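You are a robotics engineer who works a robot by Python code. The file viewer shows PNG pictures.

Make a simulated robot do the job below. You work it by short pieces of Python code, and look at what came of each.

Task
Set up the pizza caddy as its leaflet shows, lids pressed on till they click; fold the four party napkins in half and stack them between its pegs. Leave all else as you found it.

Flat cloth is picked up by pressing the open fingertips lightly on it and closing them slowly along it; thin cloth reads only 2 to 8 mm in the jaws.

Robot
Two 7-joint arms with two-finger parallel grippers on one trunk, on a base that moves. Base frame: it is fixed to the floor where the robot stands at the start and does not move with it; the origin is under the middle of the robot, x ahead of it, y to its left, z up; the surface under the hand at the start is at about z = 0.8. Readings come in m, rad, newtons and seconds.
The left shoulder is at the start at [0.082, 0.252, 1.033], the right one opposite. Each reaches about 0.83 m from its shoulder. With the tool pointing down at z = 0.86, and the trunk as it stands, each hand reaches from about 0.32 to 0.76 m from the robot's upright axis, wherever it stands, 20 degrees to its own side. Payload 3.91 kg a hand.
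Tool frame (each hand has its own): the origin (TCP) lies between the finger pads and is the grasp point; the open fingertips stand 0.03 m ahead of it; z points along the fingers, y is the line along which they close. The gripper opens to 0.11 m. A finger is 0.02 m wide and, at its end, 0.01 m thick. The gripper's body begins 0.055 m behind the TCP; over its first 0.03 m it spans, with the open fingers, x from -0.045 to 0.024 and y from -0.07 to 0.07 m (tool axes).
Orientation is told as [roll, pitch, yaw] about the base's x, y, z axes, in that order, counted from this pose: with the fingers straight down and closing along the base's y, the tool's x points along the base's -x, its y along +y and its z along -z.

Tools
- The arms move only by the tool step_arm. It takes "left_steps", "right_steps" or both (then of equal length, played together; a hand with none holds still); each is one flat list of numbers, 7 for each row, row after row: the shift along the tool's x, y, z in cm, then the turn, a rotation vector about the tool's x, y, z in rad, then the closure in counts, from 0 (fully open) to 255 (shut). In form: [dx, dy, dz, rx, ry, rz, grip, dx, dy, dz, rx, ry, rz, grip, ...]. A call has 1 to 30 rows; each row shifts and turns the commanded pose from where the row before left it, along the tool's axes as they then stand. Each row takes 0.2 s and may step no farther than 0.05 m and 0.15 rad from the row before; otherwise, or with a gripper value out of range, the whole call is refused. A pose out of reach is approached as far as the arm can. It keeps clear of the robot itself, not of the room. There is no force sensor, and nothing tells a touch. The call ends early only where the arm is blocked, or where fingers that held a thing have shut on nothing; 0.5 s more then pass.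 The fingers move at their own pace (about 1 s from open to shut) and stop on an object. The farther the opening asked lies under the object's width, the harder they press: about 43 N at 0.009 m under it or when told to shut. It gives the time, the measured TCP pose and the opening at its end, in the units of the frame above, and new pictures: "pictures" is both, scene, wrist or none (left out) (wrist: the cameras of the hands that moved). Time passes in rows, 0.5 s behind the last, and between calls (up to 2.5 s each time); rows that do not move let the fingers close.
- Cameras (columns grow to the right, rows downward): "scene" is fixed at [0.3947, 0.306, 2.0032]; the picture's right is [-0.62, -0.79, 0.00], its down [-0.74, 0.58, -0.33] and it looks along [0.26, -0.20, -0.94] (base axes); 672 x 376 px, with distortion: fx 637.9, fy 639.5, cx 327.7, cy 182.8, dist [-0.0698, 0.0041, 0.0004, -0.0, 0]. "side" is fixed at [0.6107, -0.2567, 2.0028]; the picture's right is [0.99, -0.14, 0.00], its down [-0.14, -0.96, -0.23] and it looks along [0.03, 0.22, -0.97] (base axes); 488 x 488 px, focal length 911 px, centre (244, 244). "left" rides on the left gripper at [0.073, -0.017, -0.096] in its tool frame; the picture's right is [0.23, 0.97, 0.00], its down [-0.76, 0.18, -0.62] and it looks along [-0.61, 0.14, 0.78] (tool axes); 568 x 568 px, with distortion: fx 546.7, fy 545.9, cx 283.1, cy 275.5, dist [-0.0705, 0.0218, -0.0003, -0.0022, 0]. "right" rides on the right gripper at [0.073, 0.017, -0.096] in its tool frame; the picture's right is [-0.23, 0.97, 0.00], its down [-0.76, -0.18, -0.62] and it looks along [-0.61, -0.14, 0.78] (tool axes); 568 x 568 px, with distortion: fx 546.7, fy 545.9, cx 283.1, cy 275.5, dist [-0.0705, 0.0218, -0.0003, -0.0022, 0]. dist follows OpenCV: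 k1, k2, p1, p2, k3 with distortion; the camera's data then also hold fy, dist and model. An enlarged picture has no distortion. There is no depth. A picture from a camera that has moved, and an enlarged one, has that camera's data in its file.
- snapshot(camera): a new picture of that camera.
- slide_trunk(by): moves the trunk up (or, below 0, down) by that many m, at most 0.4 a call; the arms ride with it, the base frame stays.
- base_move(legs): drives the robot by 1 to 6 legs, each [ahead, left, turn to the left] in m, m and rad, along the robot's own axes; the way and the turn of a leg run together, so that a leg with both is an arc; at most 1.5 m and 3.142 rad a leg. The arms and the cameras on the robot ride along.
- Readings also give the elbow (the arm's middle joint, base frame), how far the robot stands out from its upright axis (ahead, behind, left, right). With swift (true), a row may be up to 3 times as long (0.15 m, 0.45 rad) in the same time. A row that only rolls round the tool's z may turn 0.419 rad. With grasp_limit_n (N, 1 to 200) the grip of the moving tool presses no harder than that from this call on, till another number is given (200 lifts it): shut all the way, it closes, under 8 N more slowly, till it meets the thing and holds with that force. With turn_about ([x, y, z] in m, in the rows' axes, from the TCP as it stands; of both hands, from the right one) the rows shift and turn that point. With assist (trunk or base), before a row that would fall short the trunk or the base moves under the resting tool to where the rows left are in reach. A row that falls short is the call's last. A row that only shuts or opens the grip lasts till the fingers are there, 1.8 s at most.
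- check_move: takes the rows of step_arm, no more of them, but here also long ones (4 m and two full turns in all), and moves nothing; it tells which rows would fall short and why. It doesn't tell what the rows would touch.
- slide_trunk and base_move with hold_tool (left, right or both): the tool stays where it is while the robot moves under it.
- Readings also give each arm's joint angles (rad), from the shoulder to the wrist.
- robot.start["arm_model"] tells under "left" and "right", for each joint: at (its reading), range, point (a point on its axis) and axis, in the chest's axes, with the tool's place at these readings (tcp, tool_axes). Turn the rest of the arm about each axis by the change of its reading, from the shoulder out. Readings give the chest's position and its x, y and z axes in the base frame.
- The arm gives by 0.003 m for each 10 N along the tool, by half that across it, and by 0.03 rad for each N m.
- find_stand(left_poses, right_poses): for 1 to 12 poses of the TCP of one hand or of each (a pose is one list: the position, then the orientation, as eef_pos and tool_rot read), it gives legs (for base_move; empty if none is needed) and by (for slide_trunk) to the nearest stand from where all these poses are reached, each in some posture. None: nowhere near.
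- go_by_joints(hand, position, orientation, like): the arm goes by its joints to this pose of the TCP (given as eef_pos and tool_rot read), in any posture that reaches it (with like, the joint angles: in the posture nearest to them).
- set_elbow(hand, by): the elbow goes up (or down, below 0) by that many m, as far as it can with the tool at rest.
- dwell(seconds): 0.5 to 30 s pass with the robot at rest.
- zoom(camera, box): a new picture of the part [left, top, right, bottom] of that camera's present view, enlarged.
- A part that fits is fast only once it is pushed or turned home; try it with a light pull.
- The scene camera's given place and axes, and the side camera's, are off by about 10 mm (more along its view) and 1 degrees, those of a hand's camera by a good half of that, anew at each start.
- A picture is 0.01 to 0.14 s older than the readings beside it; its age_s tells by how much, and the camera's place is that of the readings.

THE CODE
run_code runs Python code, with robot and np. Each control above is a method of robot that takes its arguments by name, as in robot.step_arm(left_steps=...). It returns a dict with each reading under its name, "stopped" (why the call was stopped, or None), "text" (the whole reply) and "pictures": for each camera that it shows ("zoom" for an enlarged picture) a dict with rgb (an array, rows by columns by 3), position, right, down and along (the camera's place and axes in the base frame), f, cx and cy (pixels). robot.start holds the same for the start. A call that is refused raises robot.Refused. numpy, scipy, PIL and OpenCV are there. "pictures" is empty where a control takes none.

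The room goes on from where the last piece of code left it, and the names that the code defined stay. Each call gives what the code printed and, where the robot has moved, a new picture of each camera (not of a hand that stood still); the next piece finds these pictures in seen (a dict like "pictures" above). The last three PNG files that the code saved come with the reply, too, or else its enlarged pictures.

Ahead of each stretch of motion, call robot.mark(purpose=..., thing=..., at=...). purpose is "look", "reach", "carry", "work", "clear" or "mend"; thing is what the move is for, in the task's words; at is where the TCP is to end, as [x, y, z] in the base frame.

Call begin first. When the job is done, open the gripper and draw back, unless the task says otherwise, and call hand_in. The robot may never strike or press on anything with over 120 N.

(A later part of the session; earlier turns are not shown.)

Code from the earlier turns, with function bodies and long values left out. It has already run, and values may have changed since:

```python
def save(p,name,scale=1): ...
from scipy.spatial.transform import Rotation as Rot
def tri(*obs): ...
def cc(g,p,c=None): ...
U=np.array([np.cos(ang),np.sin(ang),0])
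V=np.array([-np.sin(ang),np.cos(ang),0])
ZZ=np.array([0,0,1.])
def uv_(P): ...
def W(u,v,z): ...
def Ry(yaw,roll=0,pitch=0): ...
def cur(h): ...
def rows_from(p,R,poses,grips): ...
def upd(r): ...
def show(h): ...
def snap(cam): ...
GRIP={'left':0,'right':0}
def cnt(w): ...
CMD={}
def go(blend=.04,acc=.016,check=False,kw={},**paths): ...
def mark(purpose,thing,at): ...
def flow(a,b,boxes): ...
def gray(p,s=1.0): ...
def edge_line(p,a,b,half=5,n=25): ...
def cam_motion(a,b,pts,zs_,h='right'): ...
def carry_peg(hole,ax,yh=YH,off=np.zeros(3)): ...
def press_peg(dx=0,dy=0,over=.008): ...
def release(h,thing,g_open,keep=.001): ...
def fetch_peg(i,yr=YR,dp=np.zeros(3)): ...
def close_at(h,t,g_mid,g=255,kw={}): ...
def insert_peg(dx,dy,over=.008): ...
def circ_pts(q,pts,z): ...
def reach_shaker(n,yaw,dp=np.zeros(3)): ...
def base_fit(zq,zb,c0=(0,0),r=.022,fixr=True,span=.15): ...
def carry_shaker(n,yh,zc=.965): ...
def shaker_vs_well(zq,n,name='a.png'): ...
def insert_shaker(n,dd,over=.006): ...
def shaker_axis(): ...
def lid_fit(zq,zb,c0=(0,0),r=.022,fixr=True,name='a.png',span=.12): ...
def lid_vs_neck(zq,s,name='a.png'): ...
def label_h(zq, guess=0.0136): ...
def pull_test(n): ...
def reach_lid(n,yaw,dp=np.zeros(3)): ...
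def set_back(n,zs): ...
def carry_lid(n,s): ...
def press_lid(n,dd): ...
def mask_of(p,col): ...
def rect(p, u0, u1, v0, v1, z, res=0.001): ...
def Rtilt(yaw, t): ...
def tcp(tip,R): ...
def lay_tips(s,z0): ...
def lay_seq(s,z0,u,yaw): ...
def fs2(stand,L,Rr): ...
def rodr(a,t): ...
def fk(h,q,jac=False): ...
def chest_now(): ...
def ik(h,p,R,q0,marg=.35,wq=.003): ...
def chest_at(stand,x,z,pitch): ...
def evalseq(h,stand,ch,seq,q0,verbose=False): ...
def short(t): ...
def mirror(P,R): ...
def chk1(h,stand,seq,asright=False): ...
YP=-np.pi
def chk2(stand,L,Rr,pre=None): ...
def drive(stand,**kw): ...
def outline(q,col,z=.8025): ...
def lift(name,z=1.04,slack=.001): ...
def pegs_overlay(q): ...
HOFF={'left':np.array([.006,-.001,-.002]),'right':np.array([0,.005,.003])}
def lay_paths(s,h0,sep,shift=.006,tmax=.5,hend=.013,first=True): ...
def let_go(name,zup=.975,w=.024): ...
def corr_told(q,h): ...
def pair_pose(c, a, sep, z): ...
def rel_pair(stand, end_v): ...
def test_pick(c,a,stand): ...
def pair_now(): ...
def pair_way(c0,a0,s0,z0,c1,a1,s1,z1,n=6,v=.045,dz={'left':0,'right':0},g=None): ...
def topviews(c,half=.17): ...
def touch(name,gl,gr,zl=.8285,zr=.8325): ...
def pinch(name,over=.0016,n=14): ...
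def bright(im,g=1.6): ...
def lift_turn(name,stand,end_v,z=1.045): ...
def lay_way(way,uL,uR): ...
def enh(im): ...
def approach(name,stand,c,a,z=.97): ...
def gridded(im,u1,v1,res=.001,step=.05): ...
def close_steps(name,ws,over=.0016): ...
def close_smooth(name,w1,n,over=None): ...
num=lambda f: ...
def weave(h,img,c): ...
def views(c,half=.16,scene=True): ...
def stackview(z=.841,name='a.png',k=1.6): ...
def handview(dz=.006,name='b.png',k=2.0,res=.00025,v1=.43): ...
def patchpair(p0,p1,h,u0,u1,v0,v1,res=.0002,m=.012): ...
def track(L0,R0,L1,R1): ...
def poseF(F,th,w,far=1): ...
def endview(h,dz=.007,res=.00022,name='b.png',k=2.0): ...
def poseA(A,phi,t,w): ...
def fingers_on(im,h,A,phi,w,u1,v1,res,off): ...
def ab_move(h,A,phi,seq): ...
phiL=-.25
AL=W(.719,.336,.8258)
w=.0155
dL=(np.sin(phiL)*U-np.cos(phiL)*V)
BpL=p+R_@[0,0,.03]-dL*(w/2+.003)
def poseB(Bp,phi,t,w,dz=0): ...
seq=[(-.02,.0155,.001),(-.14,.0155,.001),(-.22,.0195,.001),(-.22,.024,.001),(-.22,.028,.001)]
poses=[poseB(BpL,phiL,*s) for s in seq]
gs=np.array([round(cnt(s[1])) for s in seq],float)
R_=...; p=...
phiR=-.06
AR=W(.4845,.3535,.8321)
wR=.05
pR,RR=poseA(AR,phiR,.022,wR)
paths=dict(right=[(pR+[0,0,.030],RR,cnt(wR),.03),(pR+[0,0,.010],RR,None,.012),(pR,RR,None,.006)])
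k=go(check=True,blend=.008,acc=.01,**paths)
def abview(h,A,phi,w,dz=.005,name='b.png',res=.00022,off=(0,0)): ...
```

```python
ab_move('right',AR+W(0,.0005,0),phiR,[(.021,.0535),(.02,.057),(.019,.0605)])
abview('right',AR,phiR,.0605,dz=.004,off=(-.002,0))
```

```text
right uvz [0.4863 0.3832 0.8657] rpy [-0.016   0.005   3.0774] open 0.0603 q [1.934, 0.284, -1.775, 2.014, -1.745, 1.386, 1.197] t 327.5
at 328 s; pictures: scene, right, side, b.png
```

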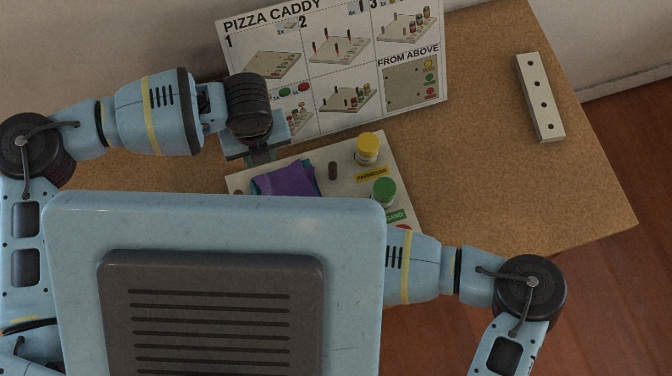

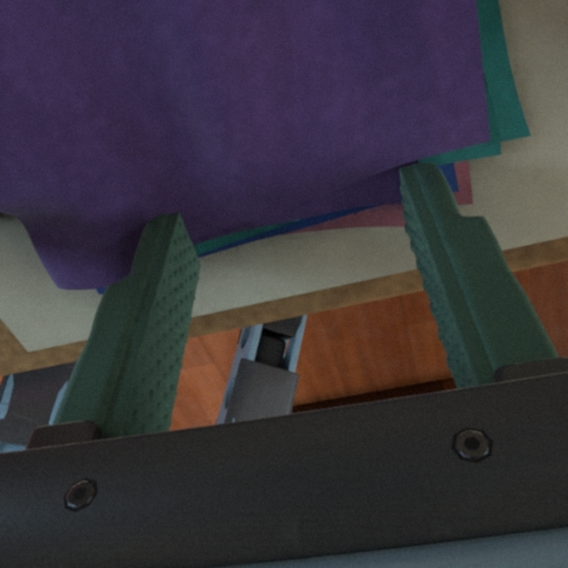

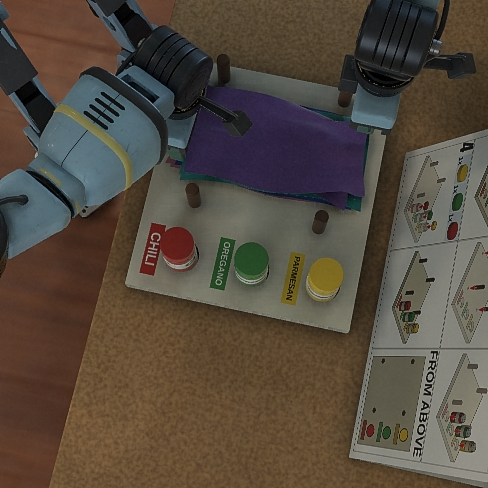

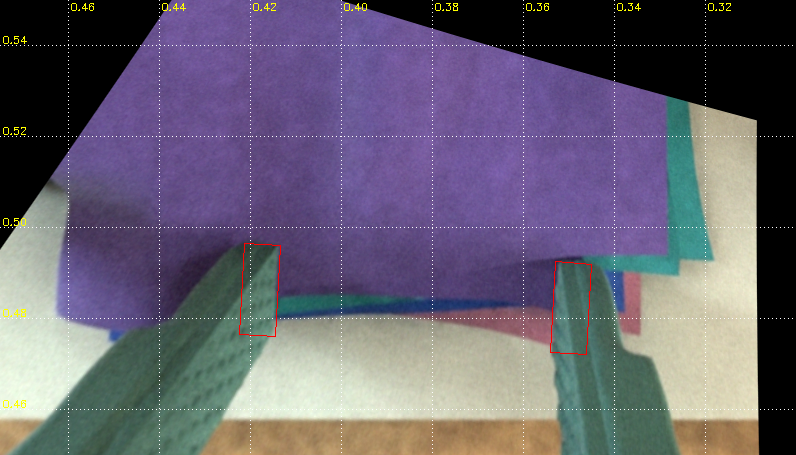

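```python
ab_move('right',AR+W(0,.0005,0),phiR,[(.019,.064),(.018,.0675),(.018,.071),(.017,.0745)])
abview('right',AR,phiR,.0745,dz=.004,off=(-.002,0)); stackview(z=.84,name='c.png')
```

```text
right uvz [0.4867 0.391  0.8654] rpy [-0.016   0.003   3.0794] open 0.0745 q [1.93, 0.262, -1.773, 2.011, -1.745, 1.391, 1.213] t 329.0
at 329 s; pictures: scene, right, side, b.png, c.png
```

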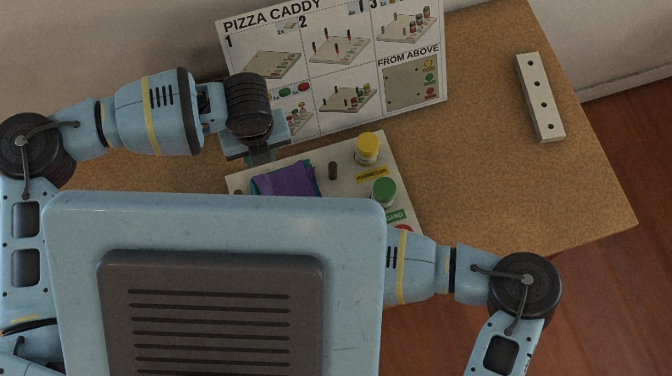

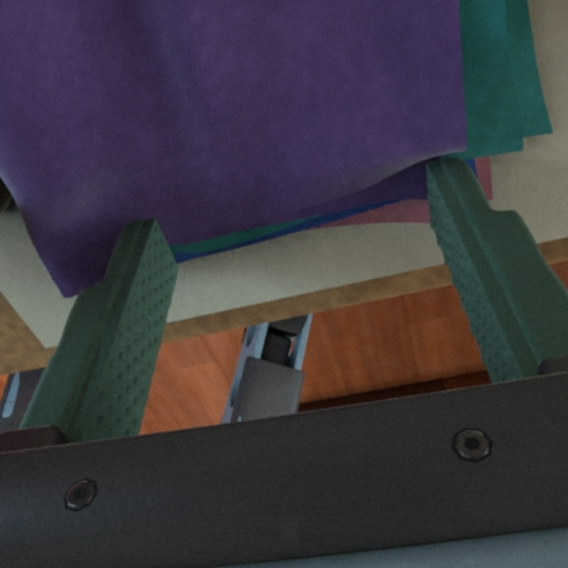

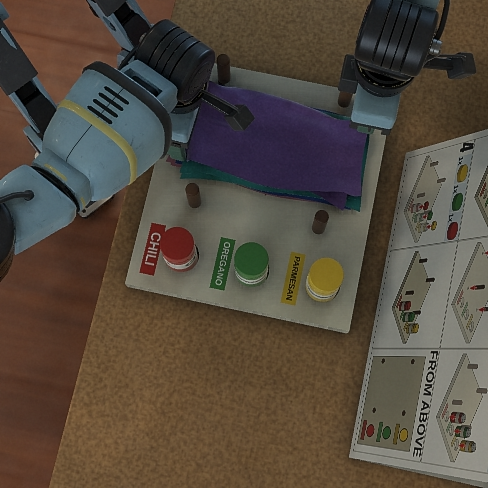

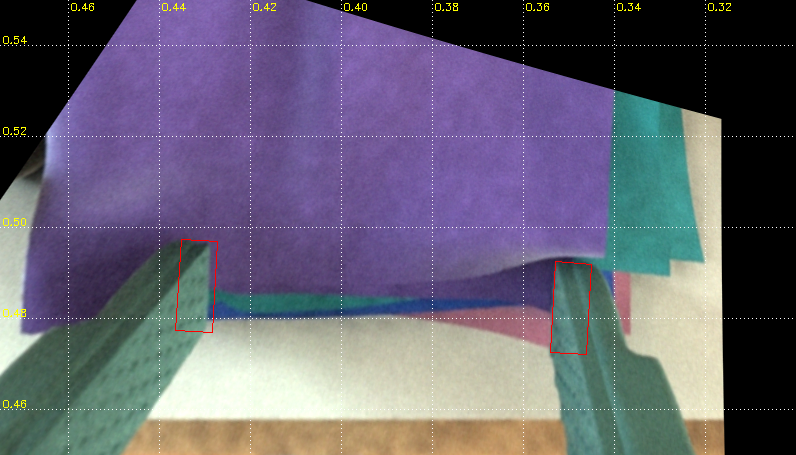

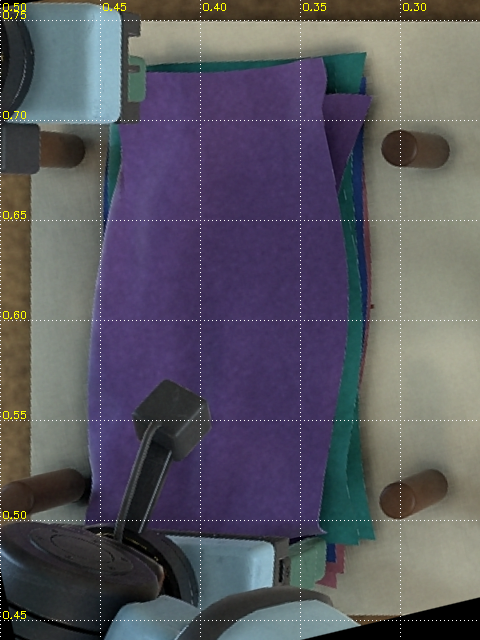

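```python
pL=W(.703,.385,.8607); R_=Ry(YP)
pr,Rr_=CMD['right']; pr2=pr-[0,0,.0012]
mark('mend','purple napkin',pL)
go(left=[(pL+[0,0,.03],R_,255,.03),(pL+[0,0,.01],R_,None,.012),(pL,R_,None,.006)],right=[(pr*.6+pr2*.4,Rr_,None,.03),(pr*.3+pr2*.7,Rr_,None,.012),(pr2,Rr_,None,.006)],blend=.008,acc=.01)
abview('left',W(.703,.385,.83),0,0,dz=.005)
```

```text
left uvz [0.7026 0.385  0.8613] rpy [-0.002   0.003   3.1394] open 0.0 q [1.979, 0.442, -1.789, 1.539, 1.532, -1.335, -1.415] t 331.1
   rows 8 err mm [-0.4 -0.   0.6]
right uvz [0.4869 0.3907 0.8653] rpy [-0.016   0.003   3.0794] open 0.0745 q [1.934, 0.264, -1.77, 2.012, -1.744, 1.393, 1.211] t 331.1
   rows 8 err mm [0.2 0.  3.8]
at 331 s; pictures: scene, left, side, b.png
```

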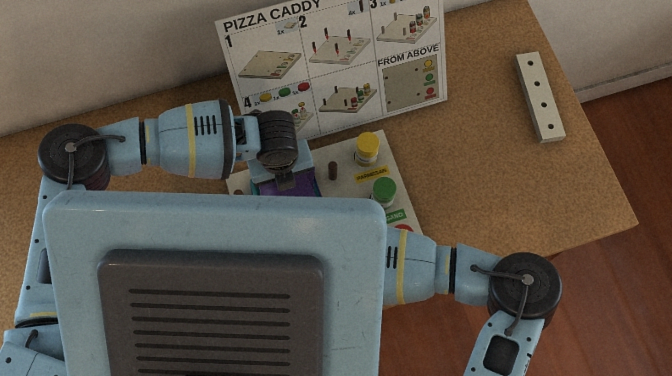

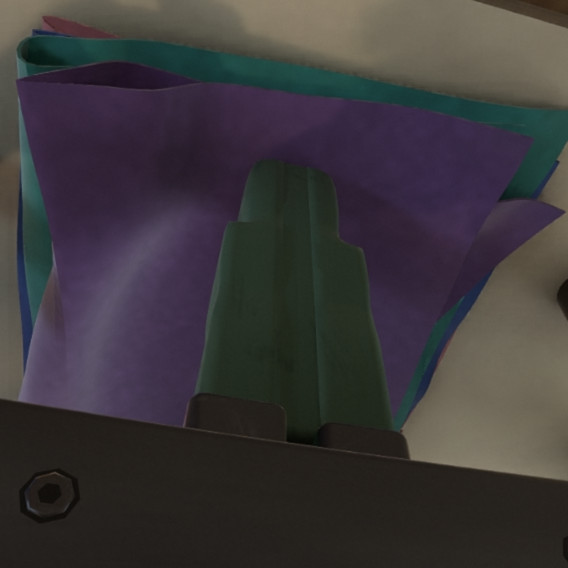

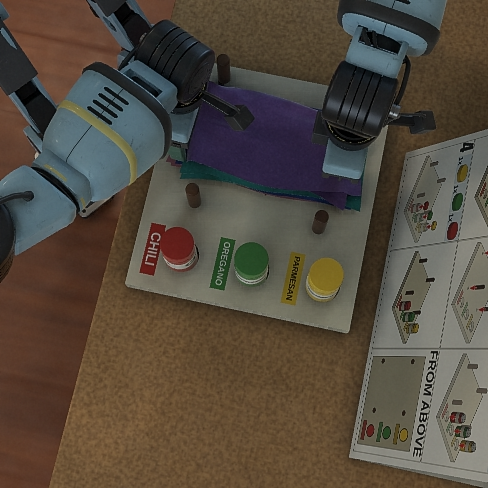

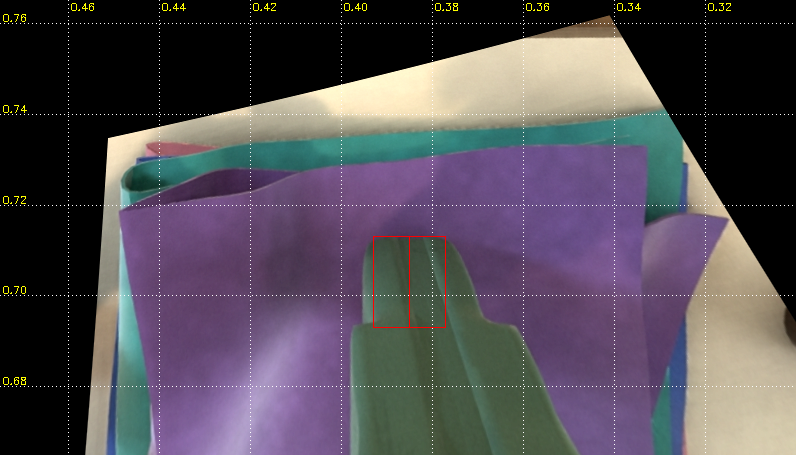

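```python
pL=W(.700,.375,.8608); mark('mend','purple napkin',pL)
go(left=[(pL,R_,None,.004)],blend=.004,acc=.006)
abview('left',W(.700,.375,.83),0,0,dz=.005)
```

```text
left uvz [0.6995 0.3756 0.8614] rpy [-0.003   0.003   3.1394] open 0.0 q [1.976, 0.412, -1.784, 1.51, 1.536, -1.34, -1.415] t 332.0
   rows 3 err mm [-0.5  0.6  0.6]
at 332 s; pictures: scene, left, side, b.png
```

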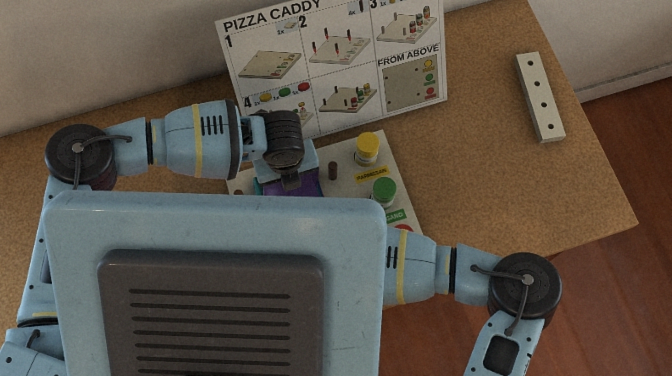

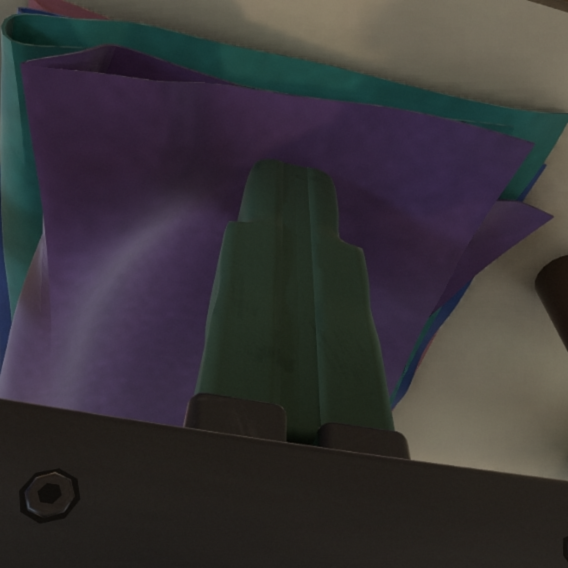

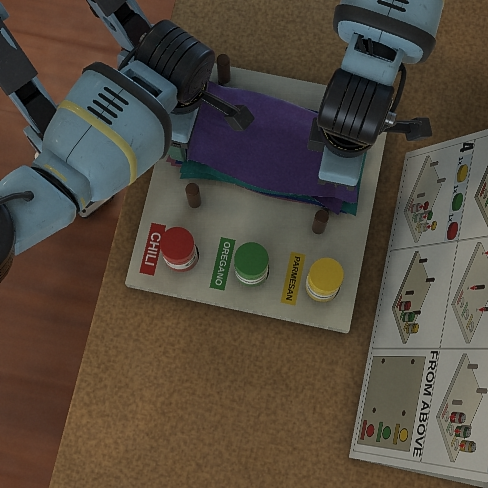

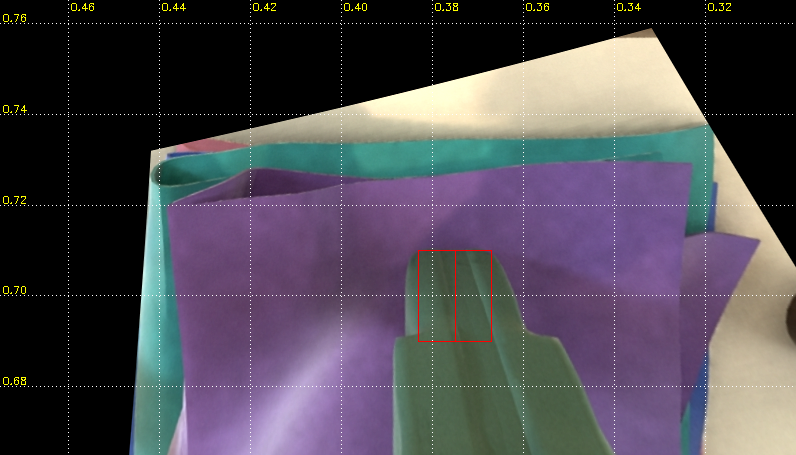

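```python
p,R_=CMD['right']; w=.0745
dR=(np.sin(phiR)*U-np.cos(phiR)*V); BpR=p+R_@[0,0,.03]-dR*(w/2+.003)
seq=[(-.07,w,.002),(-.15,w,.003),(-.16,w,.012),(-.12,w,.032),(-.05,w,.06),(0,w,.085),(0,w,.097)]
poses=[poseB(BpR,phiR,*s) for s in seq]
mark('clear','purple napkin',poses[-1][0]); r=upd(robot.step_arm(right_steps=rows_from(p,R_,poses,np.full(len(seq),float(GRIP['right']))))); CMD['right']=poses[-1]; show('right')
stackview(z=.84,name='c.png'); endview('right',name='a.png'); abview('left',W(.700,.375,.83),0,0,dz=.005)
```

```text
right uvz [0.4863 0.391  0.9592] rpy [-0.002   0.003   3.0834] open 0.0748 q [2.082, 0.272, -1.613, 2.056, -1.538, 1.518, 1.22] t 333.8
at 334 s; pictures: scene, right, side, c.png, a.png, b.png
```

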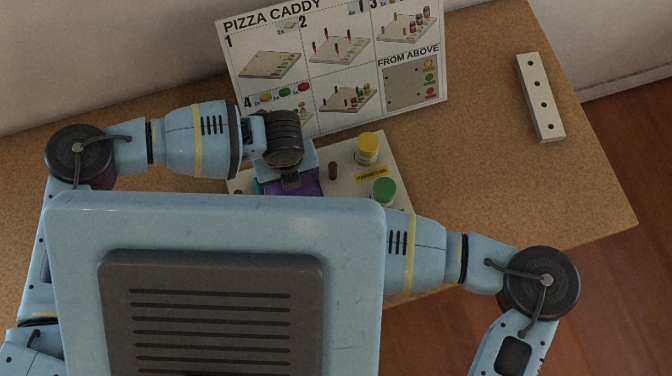

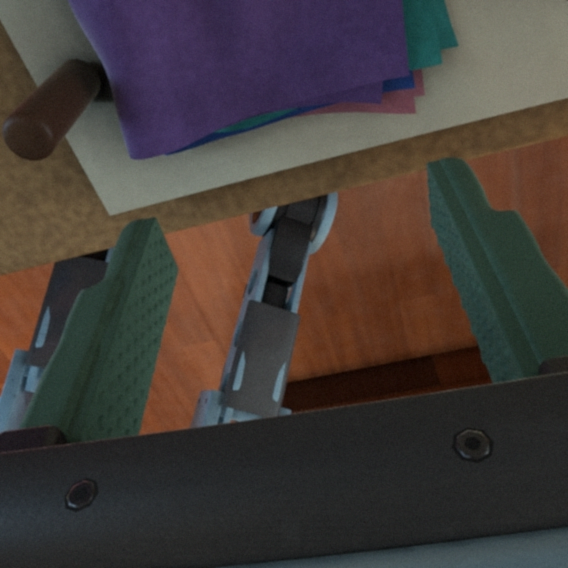

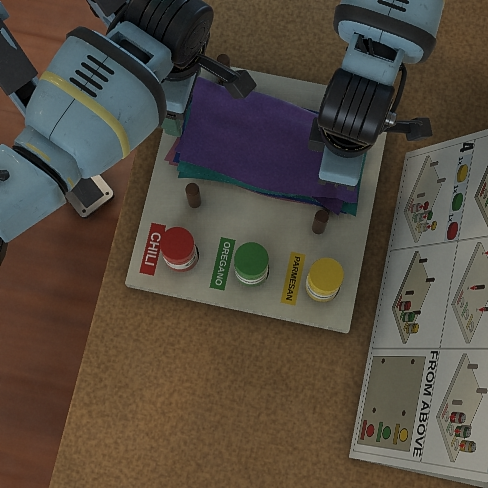

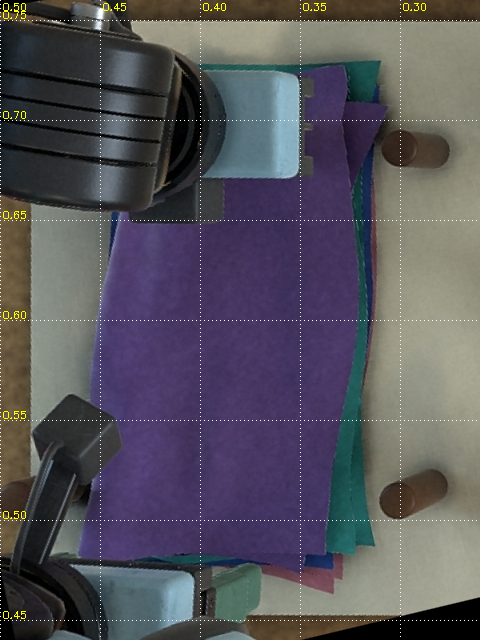

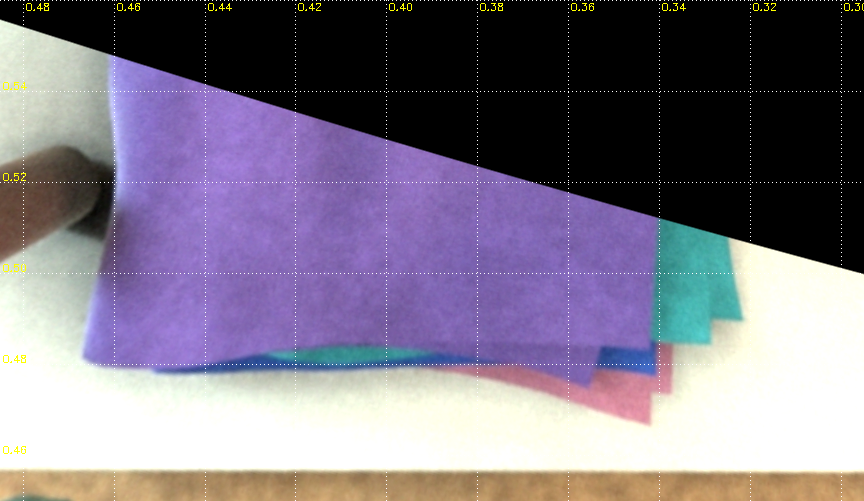

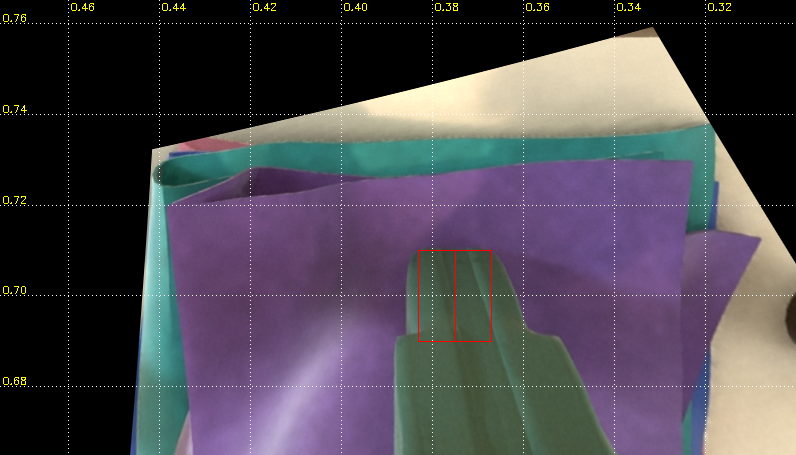

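```python
R2=Rot.from_euler('z',.04).as_matrix()@Ry(YP); p1=W(.700,.375,.8598); p2=W(.7035,.386,.8598)
mark('mend','purple napkin',p2)
go(left=[(p1,Ry(YP),None,.004),(p2,R2,None,.005),(p2+[0,0,.035],R2,None,.012)],blend=.002,acc=.007)
stackview(z=.84,name='c.png')
za=robot.zoom(camera='side',box=[310,150,391,231])['pictures']['zoom']; zl=robot.zoom(camera='left',box=[368,20,568,220])['pictures']['zoom']
save(enh(np.hstack([za['rgb'],zl['rgb'][:488]])),'a.png'); abview('left',W(.700,.375,.83),0,0,dz=.007)
```

```text
left uvz [0.7036 0.3859 0.8952] rpy [ 0.     -0.002   3.1794] open 0.0 q [2.019, 0.463, -1.744, 1.567, 1.569, -1.395, -1.377] t 335.5
   rows 7 err mm [ 0.1 -0.1  0.4]
at 336 s; pictures: scene, left, side, c.png, a.png, b.png
```

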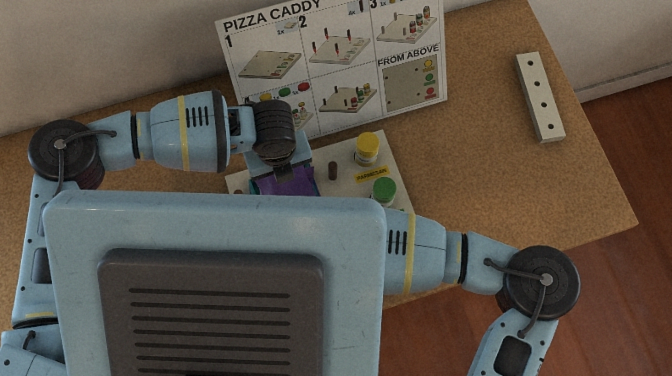

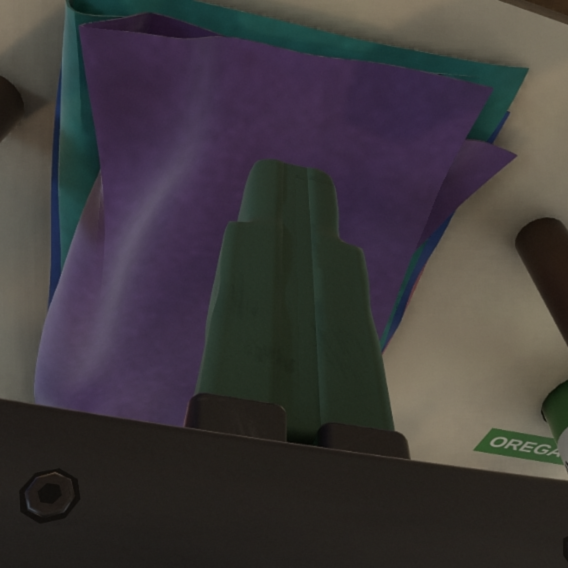

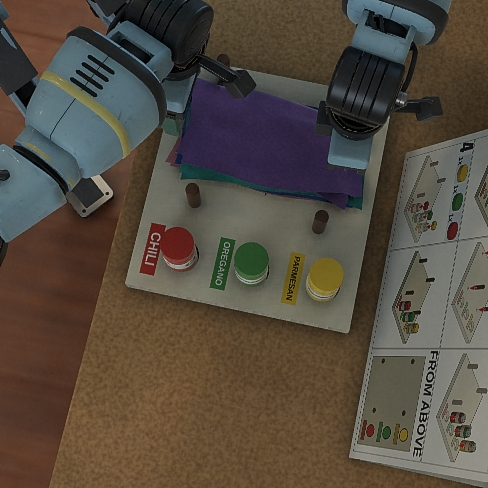

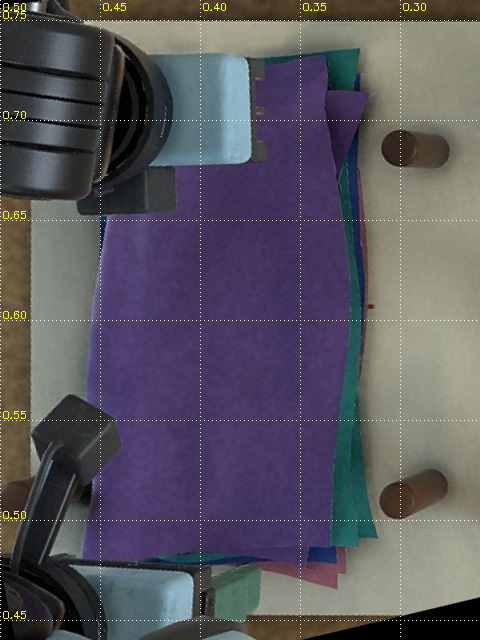

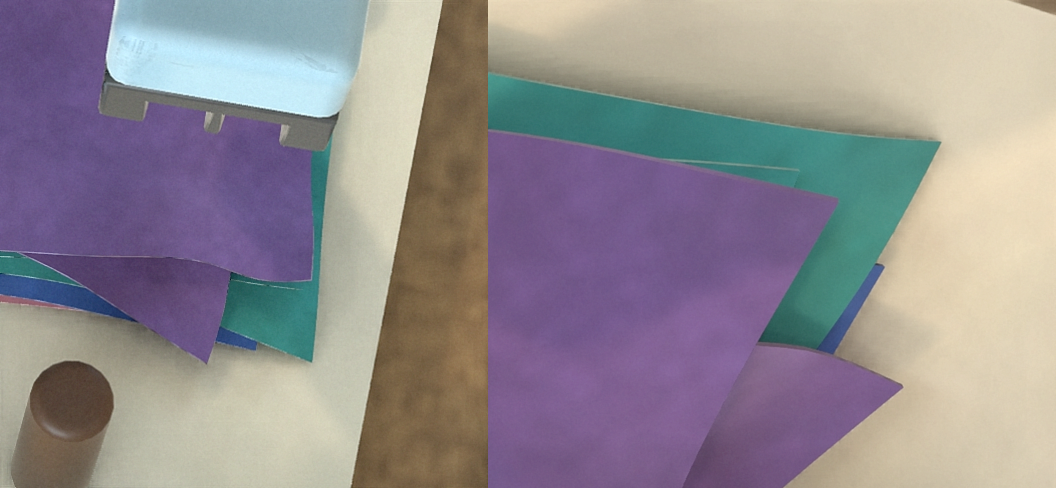

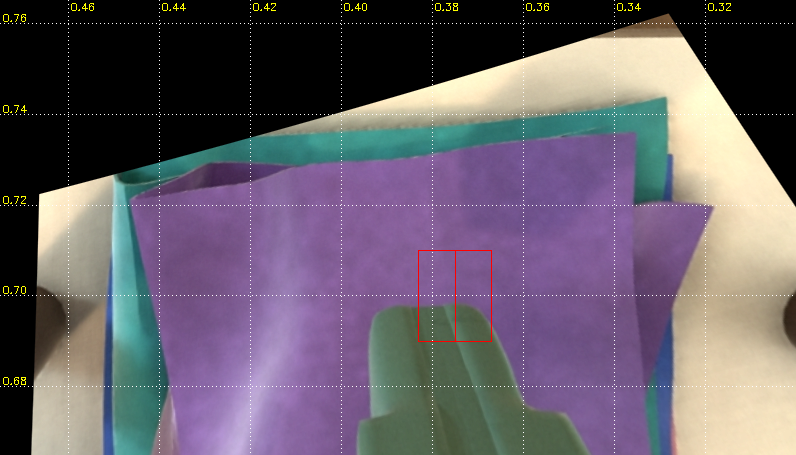

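```python
qa=cc('side',za); ql=corr_told(cc('left',zl),'left')
P={}
for n,a,b in[('purple top',(311,280),(838-488,198)),('purple low',(208,363),(902-488,385)),('teal top',(304,289),(799-488,169)),('teal low',(312,361),(941-488,142))]:
    X,e=tri((qa,a),(ql,b)); P[n]=X; print(n,uv_(X),e)
print(np.linalg.norm(P['purple top']-P['purple low']),np.linalg.norm(P['teal top']-P['teal low']))
```

```text
purple top [0.7321 0.3383 0.8409] [0.0008, 0.0008]
purple low [0.7137 0.3172 0.8332] [0.0009, 0.0009]
teal top [0.7314 0.339  0.8312] [0.001, 0.001]
teal low [0.7367 0.3243 0.8265] [0.0007, 0.0007]
0.029002600871321397 0.016328676087474573
at 336 s; pictures: none, as the robot has not moved
```

```python
phiR=0.; AR=W(.532,.3365,.8288); wR=.084
pR,RR=poseA(AR,phiR,.03,wR)
RL=Rot.from_euler('z',.04).as_matrix()@Ry(YP); pL=W(.7045,.390,.8608)
paths=dict(right=[(pR+[0,0,.034],RR,cnt(wR),.03),(pR+[0,0,.012],RR,None,.012),(pR,RR,None,.006)],
           left=[(pL+[0,0,.024],RL,None,.03),(pL+[0,0,.010],RL,None,.012),(pL,RL,None,.006)])
abview('right',AR,phiR,wR,dz=.005,off=(-.002,.001),name='a.png')
k=go(check=True,blend=.008,acc=.01,**paths); print(k)
```

```text
(8, 'every row is in reach')
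at 336 s; pictures: scene, side, a.png
```

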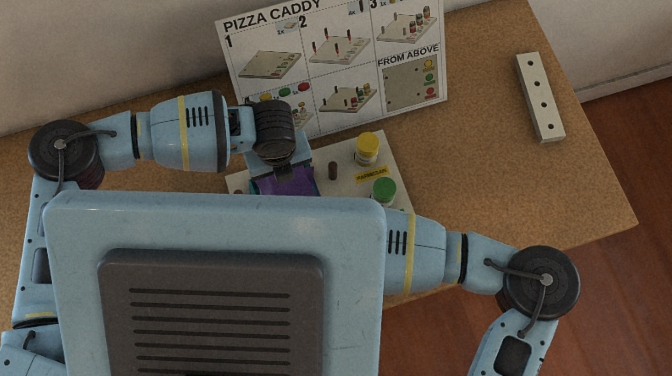

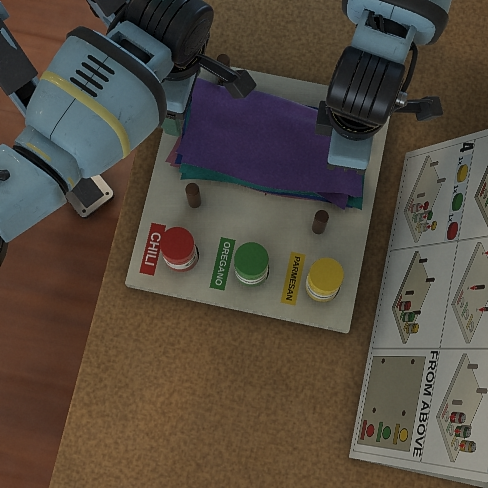

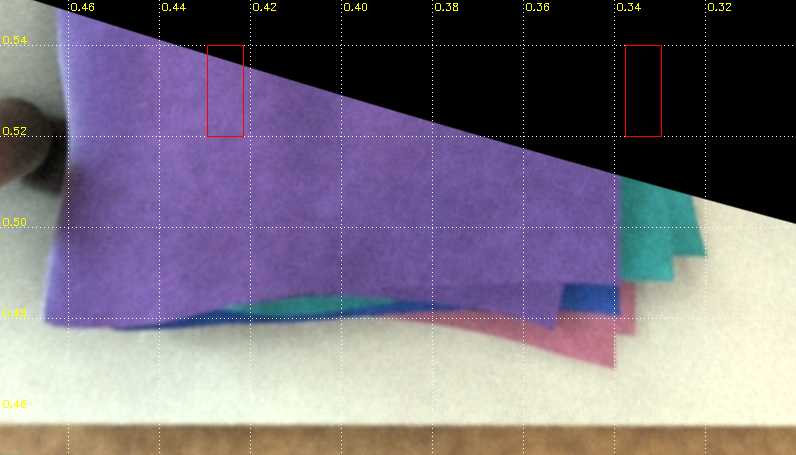

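```python
AR=W(.532,.3338,.8288); wR=.087
pR,RR=poseA(AR,phiR,.03,wR)
paths['right']=[(pR+[0,0,.034],RR,cnt(wR),.03),(pR+[0,0,.012],RR,None,.012),(pR,RR,None,.006)]
mark('mend','purple napkin',pL); go(blend=.008,acc=.01,**paths)
def abview(h,A,phi,w,dz=.005,name='b.png',res=.00022,off=(0,0)):
    u0,u1=(.665,.765) if h=='left' else (.47,.57); v1=.475
    q=cc(h,snap(h)); z=.8287+dz+HOFF[h][2]
    save(fingers_on(np.ascontiguousarray(bright(gridded(rect(q,u0,u1,.30,v1,z,res),u1,v1,res,.02),2.0)),h,A,phi,w,u1,v1,res,np.array(off)),name)
abview('right',AR,phiR,wR,dz=.004,off=(-.002,.001),name='a.png'); abview('left',pL,0,0,dz=.006)
```

```text
right uvz [0.5321 0.3769 0.8647] rpy [-0.023   0.004   3.1354] open 0.0861 q [1.915, 0.229, -1.733, 1.831, -1.712, 1.396, 1.007] t 337.4
   rows 8 err mm [0.1 0.5 4.6]
left uvz [0.7046 0.3904 0.8617] rpy [0.002  0.     3.1794] open 0.0 q [1.976, 0.461, -1.785, 1.552, 1.532, -1.333, -1.382] t 337.4
   rows 8 err mm [0.1 0.4 0.9]
at 337 s; pictures: scene, right, left, side, a.png, b.png
```

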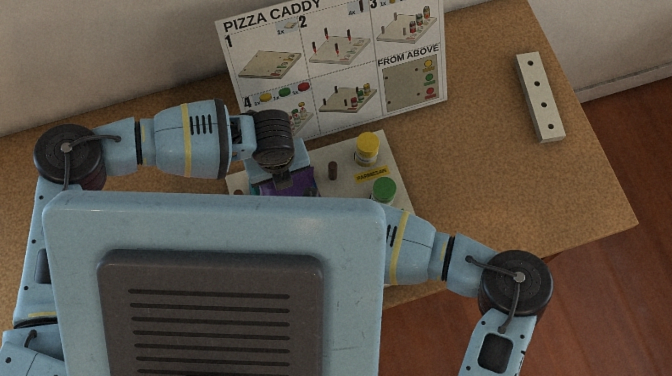

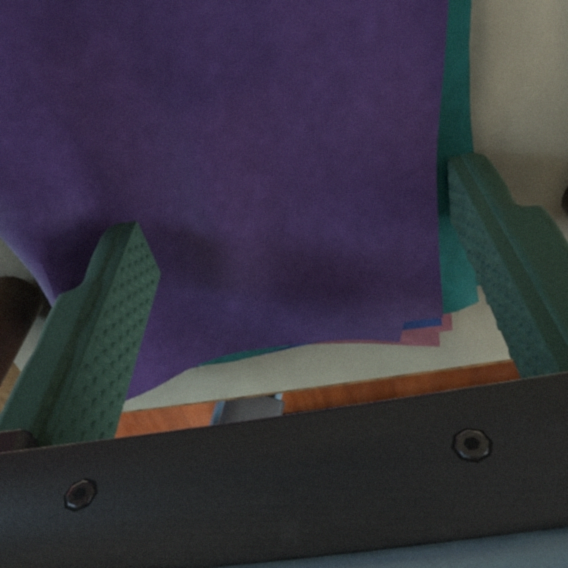

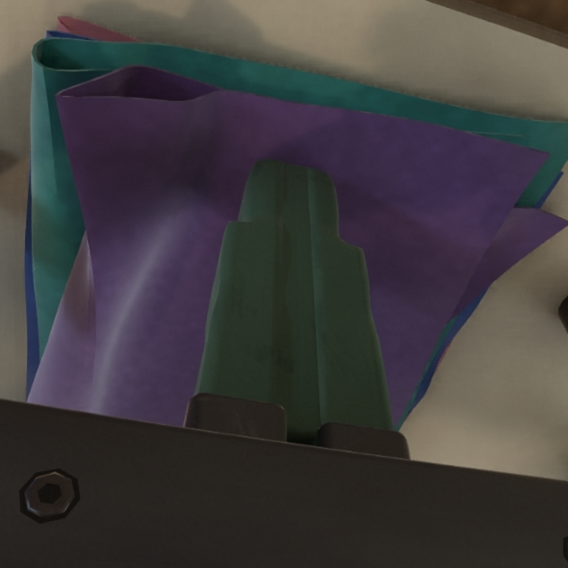

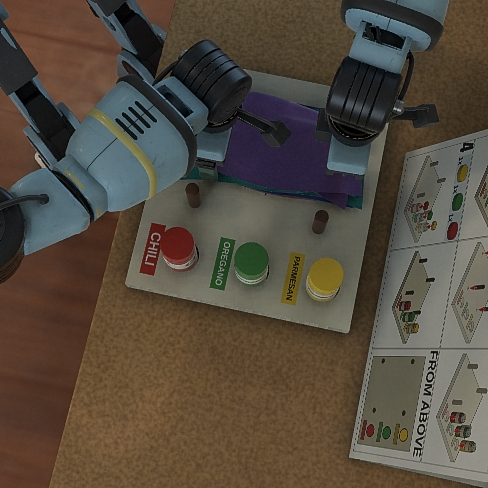

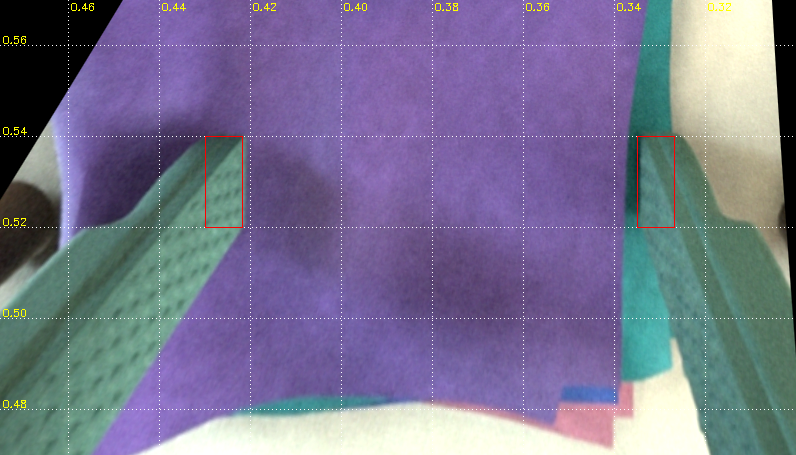

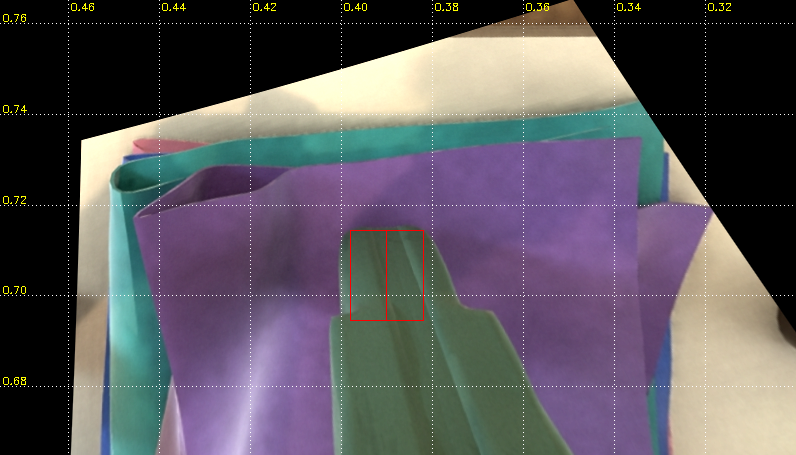

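```python
RL=Rot.from_euler('z',-.015).as_matrix()@Ry(YP); pL=W(.7022,.380,.8613); mark('mend','purple napkin',pL)
go(left=[(pL,RL,None,.0035)],blend=.004,acc=.006)
abview('left',pL,0,0,dz=.006)
```

```text
left uvz [0.702  0.3804 0.8617] rpy [-0.002   0.005   3.1324] open 0.0 q [1.972, 0.429, -1.782, 1.522, 1.531, -1.34, -1.426] t 338.9
   rows 6 err mm [-0.2  0.4  0.4]
at 339 s; pictures: scene, left, side, b.png
```

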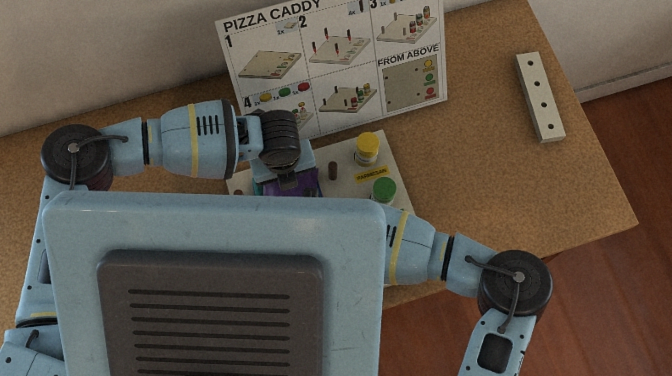

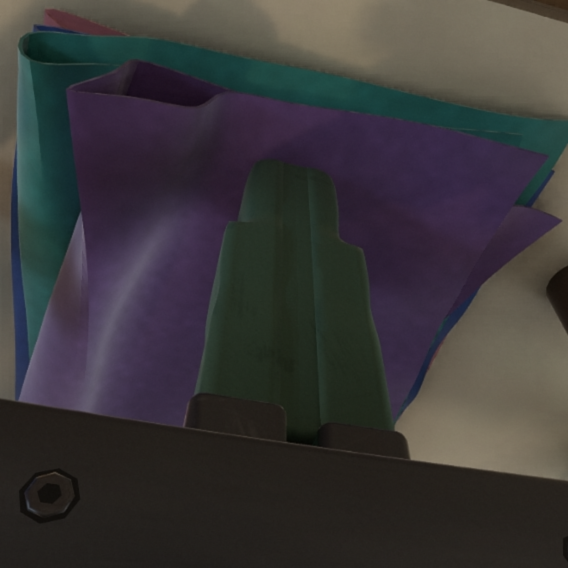

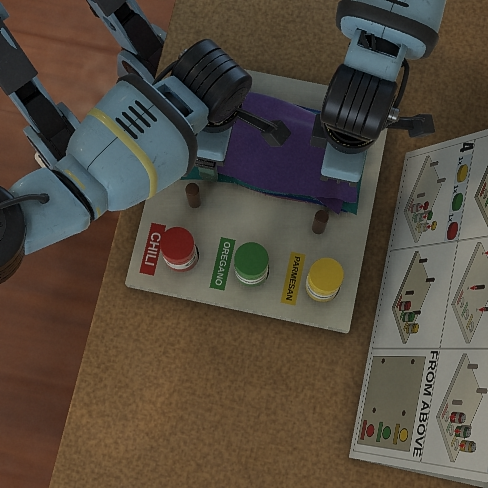

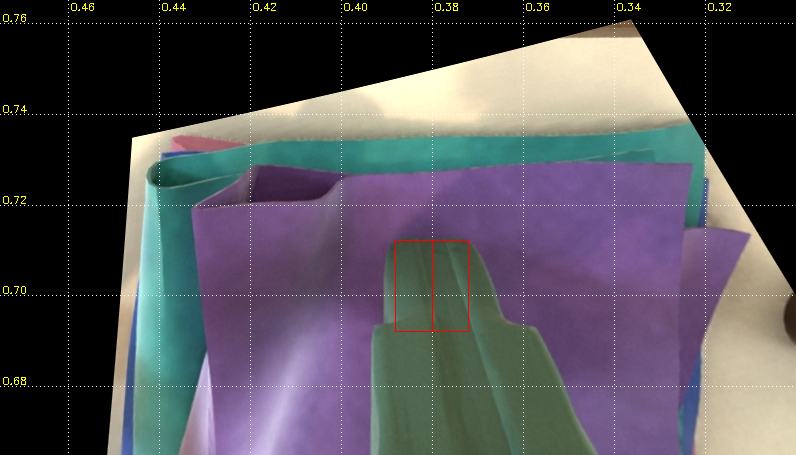

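```python
R1=Rot.from_euler('z',.035).as_matrix()@Ry(YP); R2=Rot.from_euler('z',-.015).as_matrix()@Ry(YP)
mark('mend','purple napkin',W(.7022,.381,.8624))
go(left=[(W(.7043,.3895,.8611),R1,None,.005)],blend=.004,acc=.006)
abview('left',CMD['left'][0],0,0,dz=.006,name='a.png')
go(left=[(W(.7043,.3895,.8624),R1,None,.004),(W(.7022,.381,.8624),R2,None,.0035)],blend=.0005,acc=.006)
abview('left',CMD['left'][0],0,0,dz=.006)
```

```text
left uvz [0.7034 0.3898 0.8615] rpy [0.     0.     3.1794] open 0.0 q [1.972, 0.459, -1.78, 1.553, 1.527, -1.339, -1.379] t 340.1
   rows 4 err mm [-0.9  0.3  0.4]
left uvz [0.7013 0.3813 0.8625] rpy [0.     0.003  3.1264] open 0.0 q [1.97, 0.435, -1.775, 1.529, 1.527, -1.344, -1.429] t 341.5
   rows 6 err mm [-0.9  0.3  0.1]
at 342 s; pictures: scene, side, a.png, b.png
```

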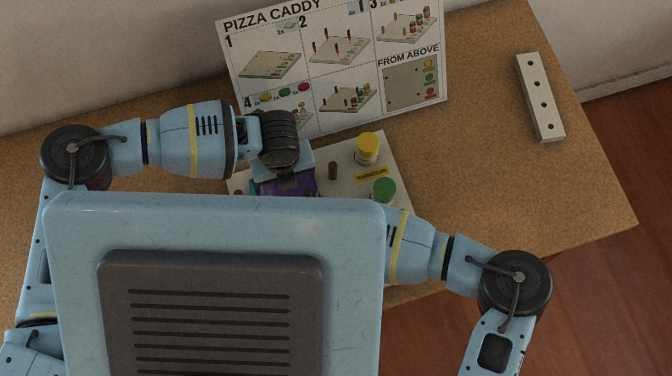

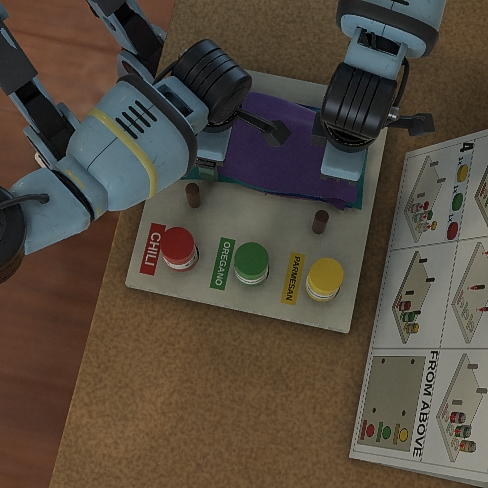

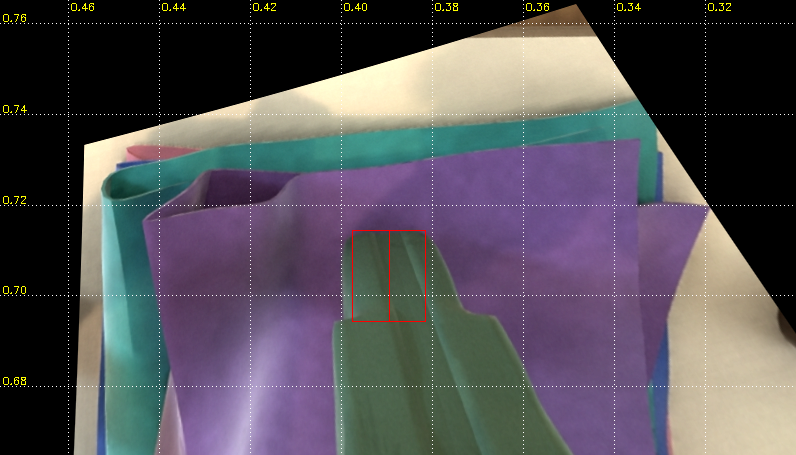

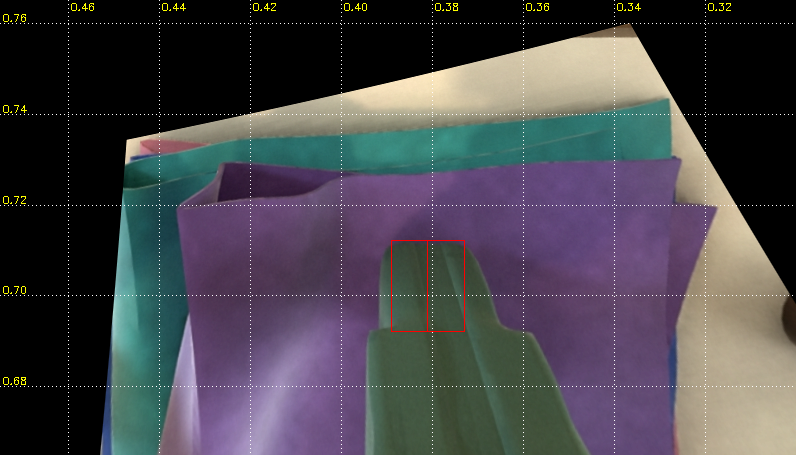

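```python
R3=Rot.from_euler('z',-.06).as_matrix()@Ry(YP); p3=W(.6995,.373,.8625)
mark('mend','purple napkin',p3)
go(left=[(p3,R3,None,.0035)],blend=.004,acc=.006)
abview('left',p3,0,0,dz=.006); abview('right',AR,phiR,wR,dz=.004,off=(-.002,.001),name='a.png')
```

```text
left uvz [0.6988 0.3737 0.8625] rpy [-0.002  -0.002   3.0844] open 0.0 q [1.967, 0.41, -1.768, 1.503, 1.536, -1.349, -1.477] t 342.8
   rows 5 err mm [-0.7  0.7  0. ]
at 343 s; pictures: scene, left, side, b.png, a.png
```

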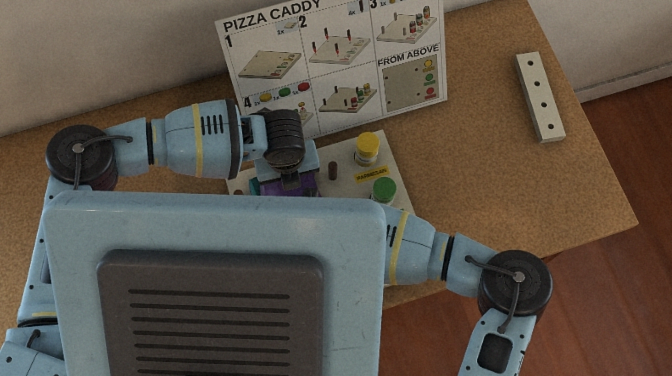

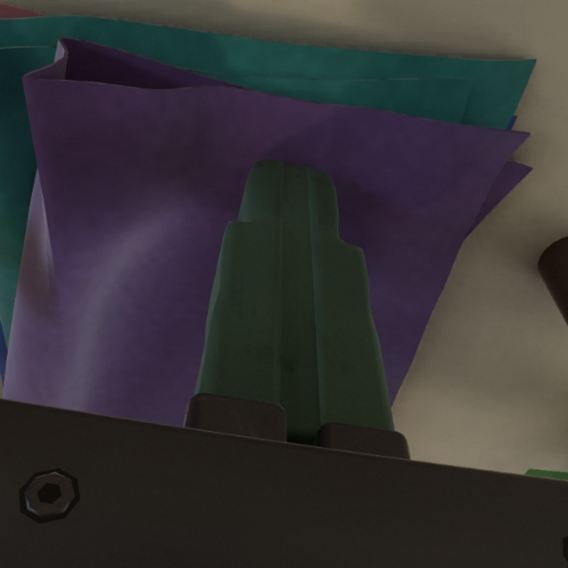

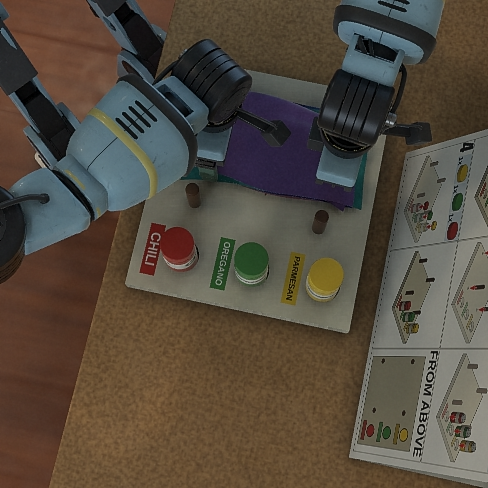

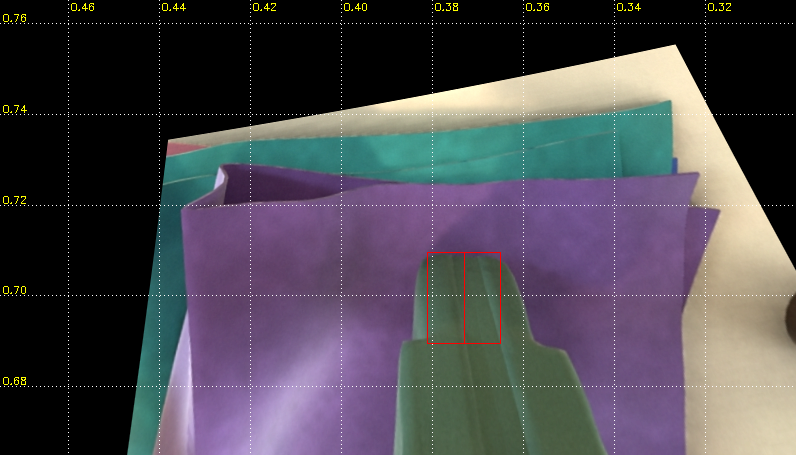

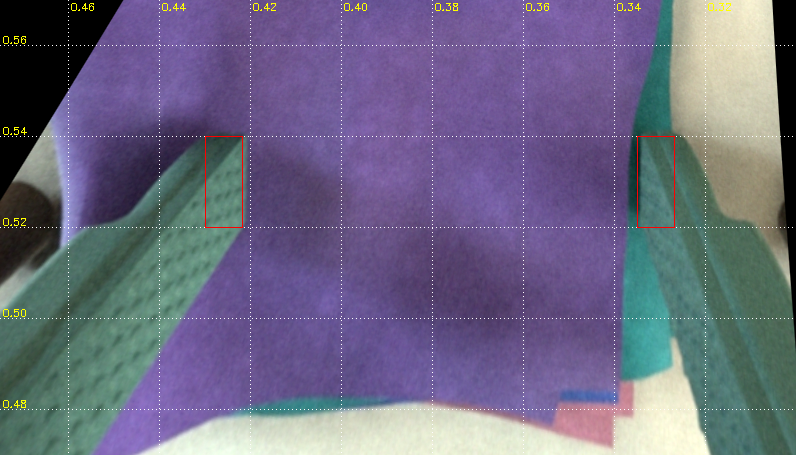

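```python
pr,Rr_=CMD['right']; pl,Rl=CMD['left']
paths=dict(right=[(pr+[0,0,.03],Rr_,None,.012),(pr+[0,0,.065],Rr_,None,.02),(W(.50,.44,.985),Ry(YP),cnt(.09),.035)],
           left=[(pl+[0,0,-.0004],Rl,None,.012),(pl+[0,0,.035],Rl,None,.02),(W(.712,.44,.985),Ry(YP),cnt(.05),.035)])
mark('clear','purple napkin',paths['left'][-1][0]); go(blend=.004,acc=.012,**paths)
stackview(z=.84,name='c.png'); endview('right',name='a.png'); endview('left',name='b.png')
```

```text
right uvz [0.4995 0.4403 0.9849] rpy [ 0.003  -0.004   3.1424] open 0.089 q [2.11, 0.115, -1.559, 1.967, -1.478, 1.562, 1.23] t 345.3
   rows 10 err mm [-0.5  0.3 -0.1]
left uvz [0.7118 0.4401 0.985 ] rpy [0.002  0.     3.1424] open 0.0502 q [2.178, 0.635, -1.693, 1.745, 1.689, -1.518, -1.421] t 345.3
   rows 10 err mm [-0.2  0.1  0. ]
at 345 s; pictures: scene, right, left, side, c.png, a.png, b.png
```

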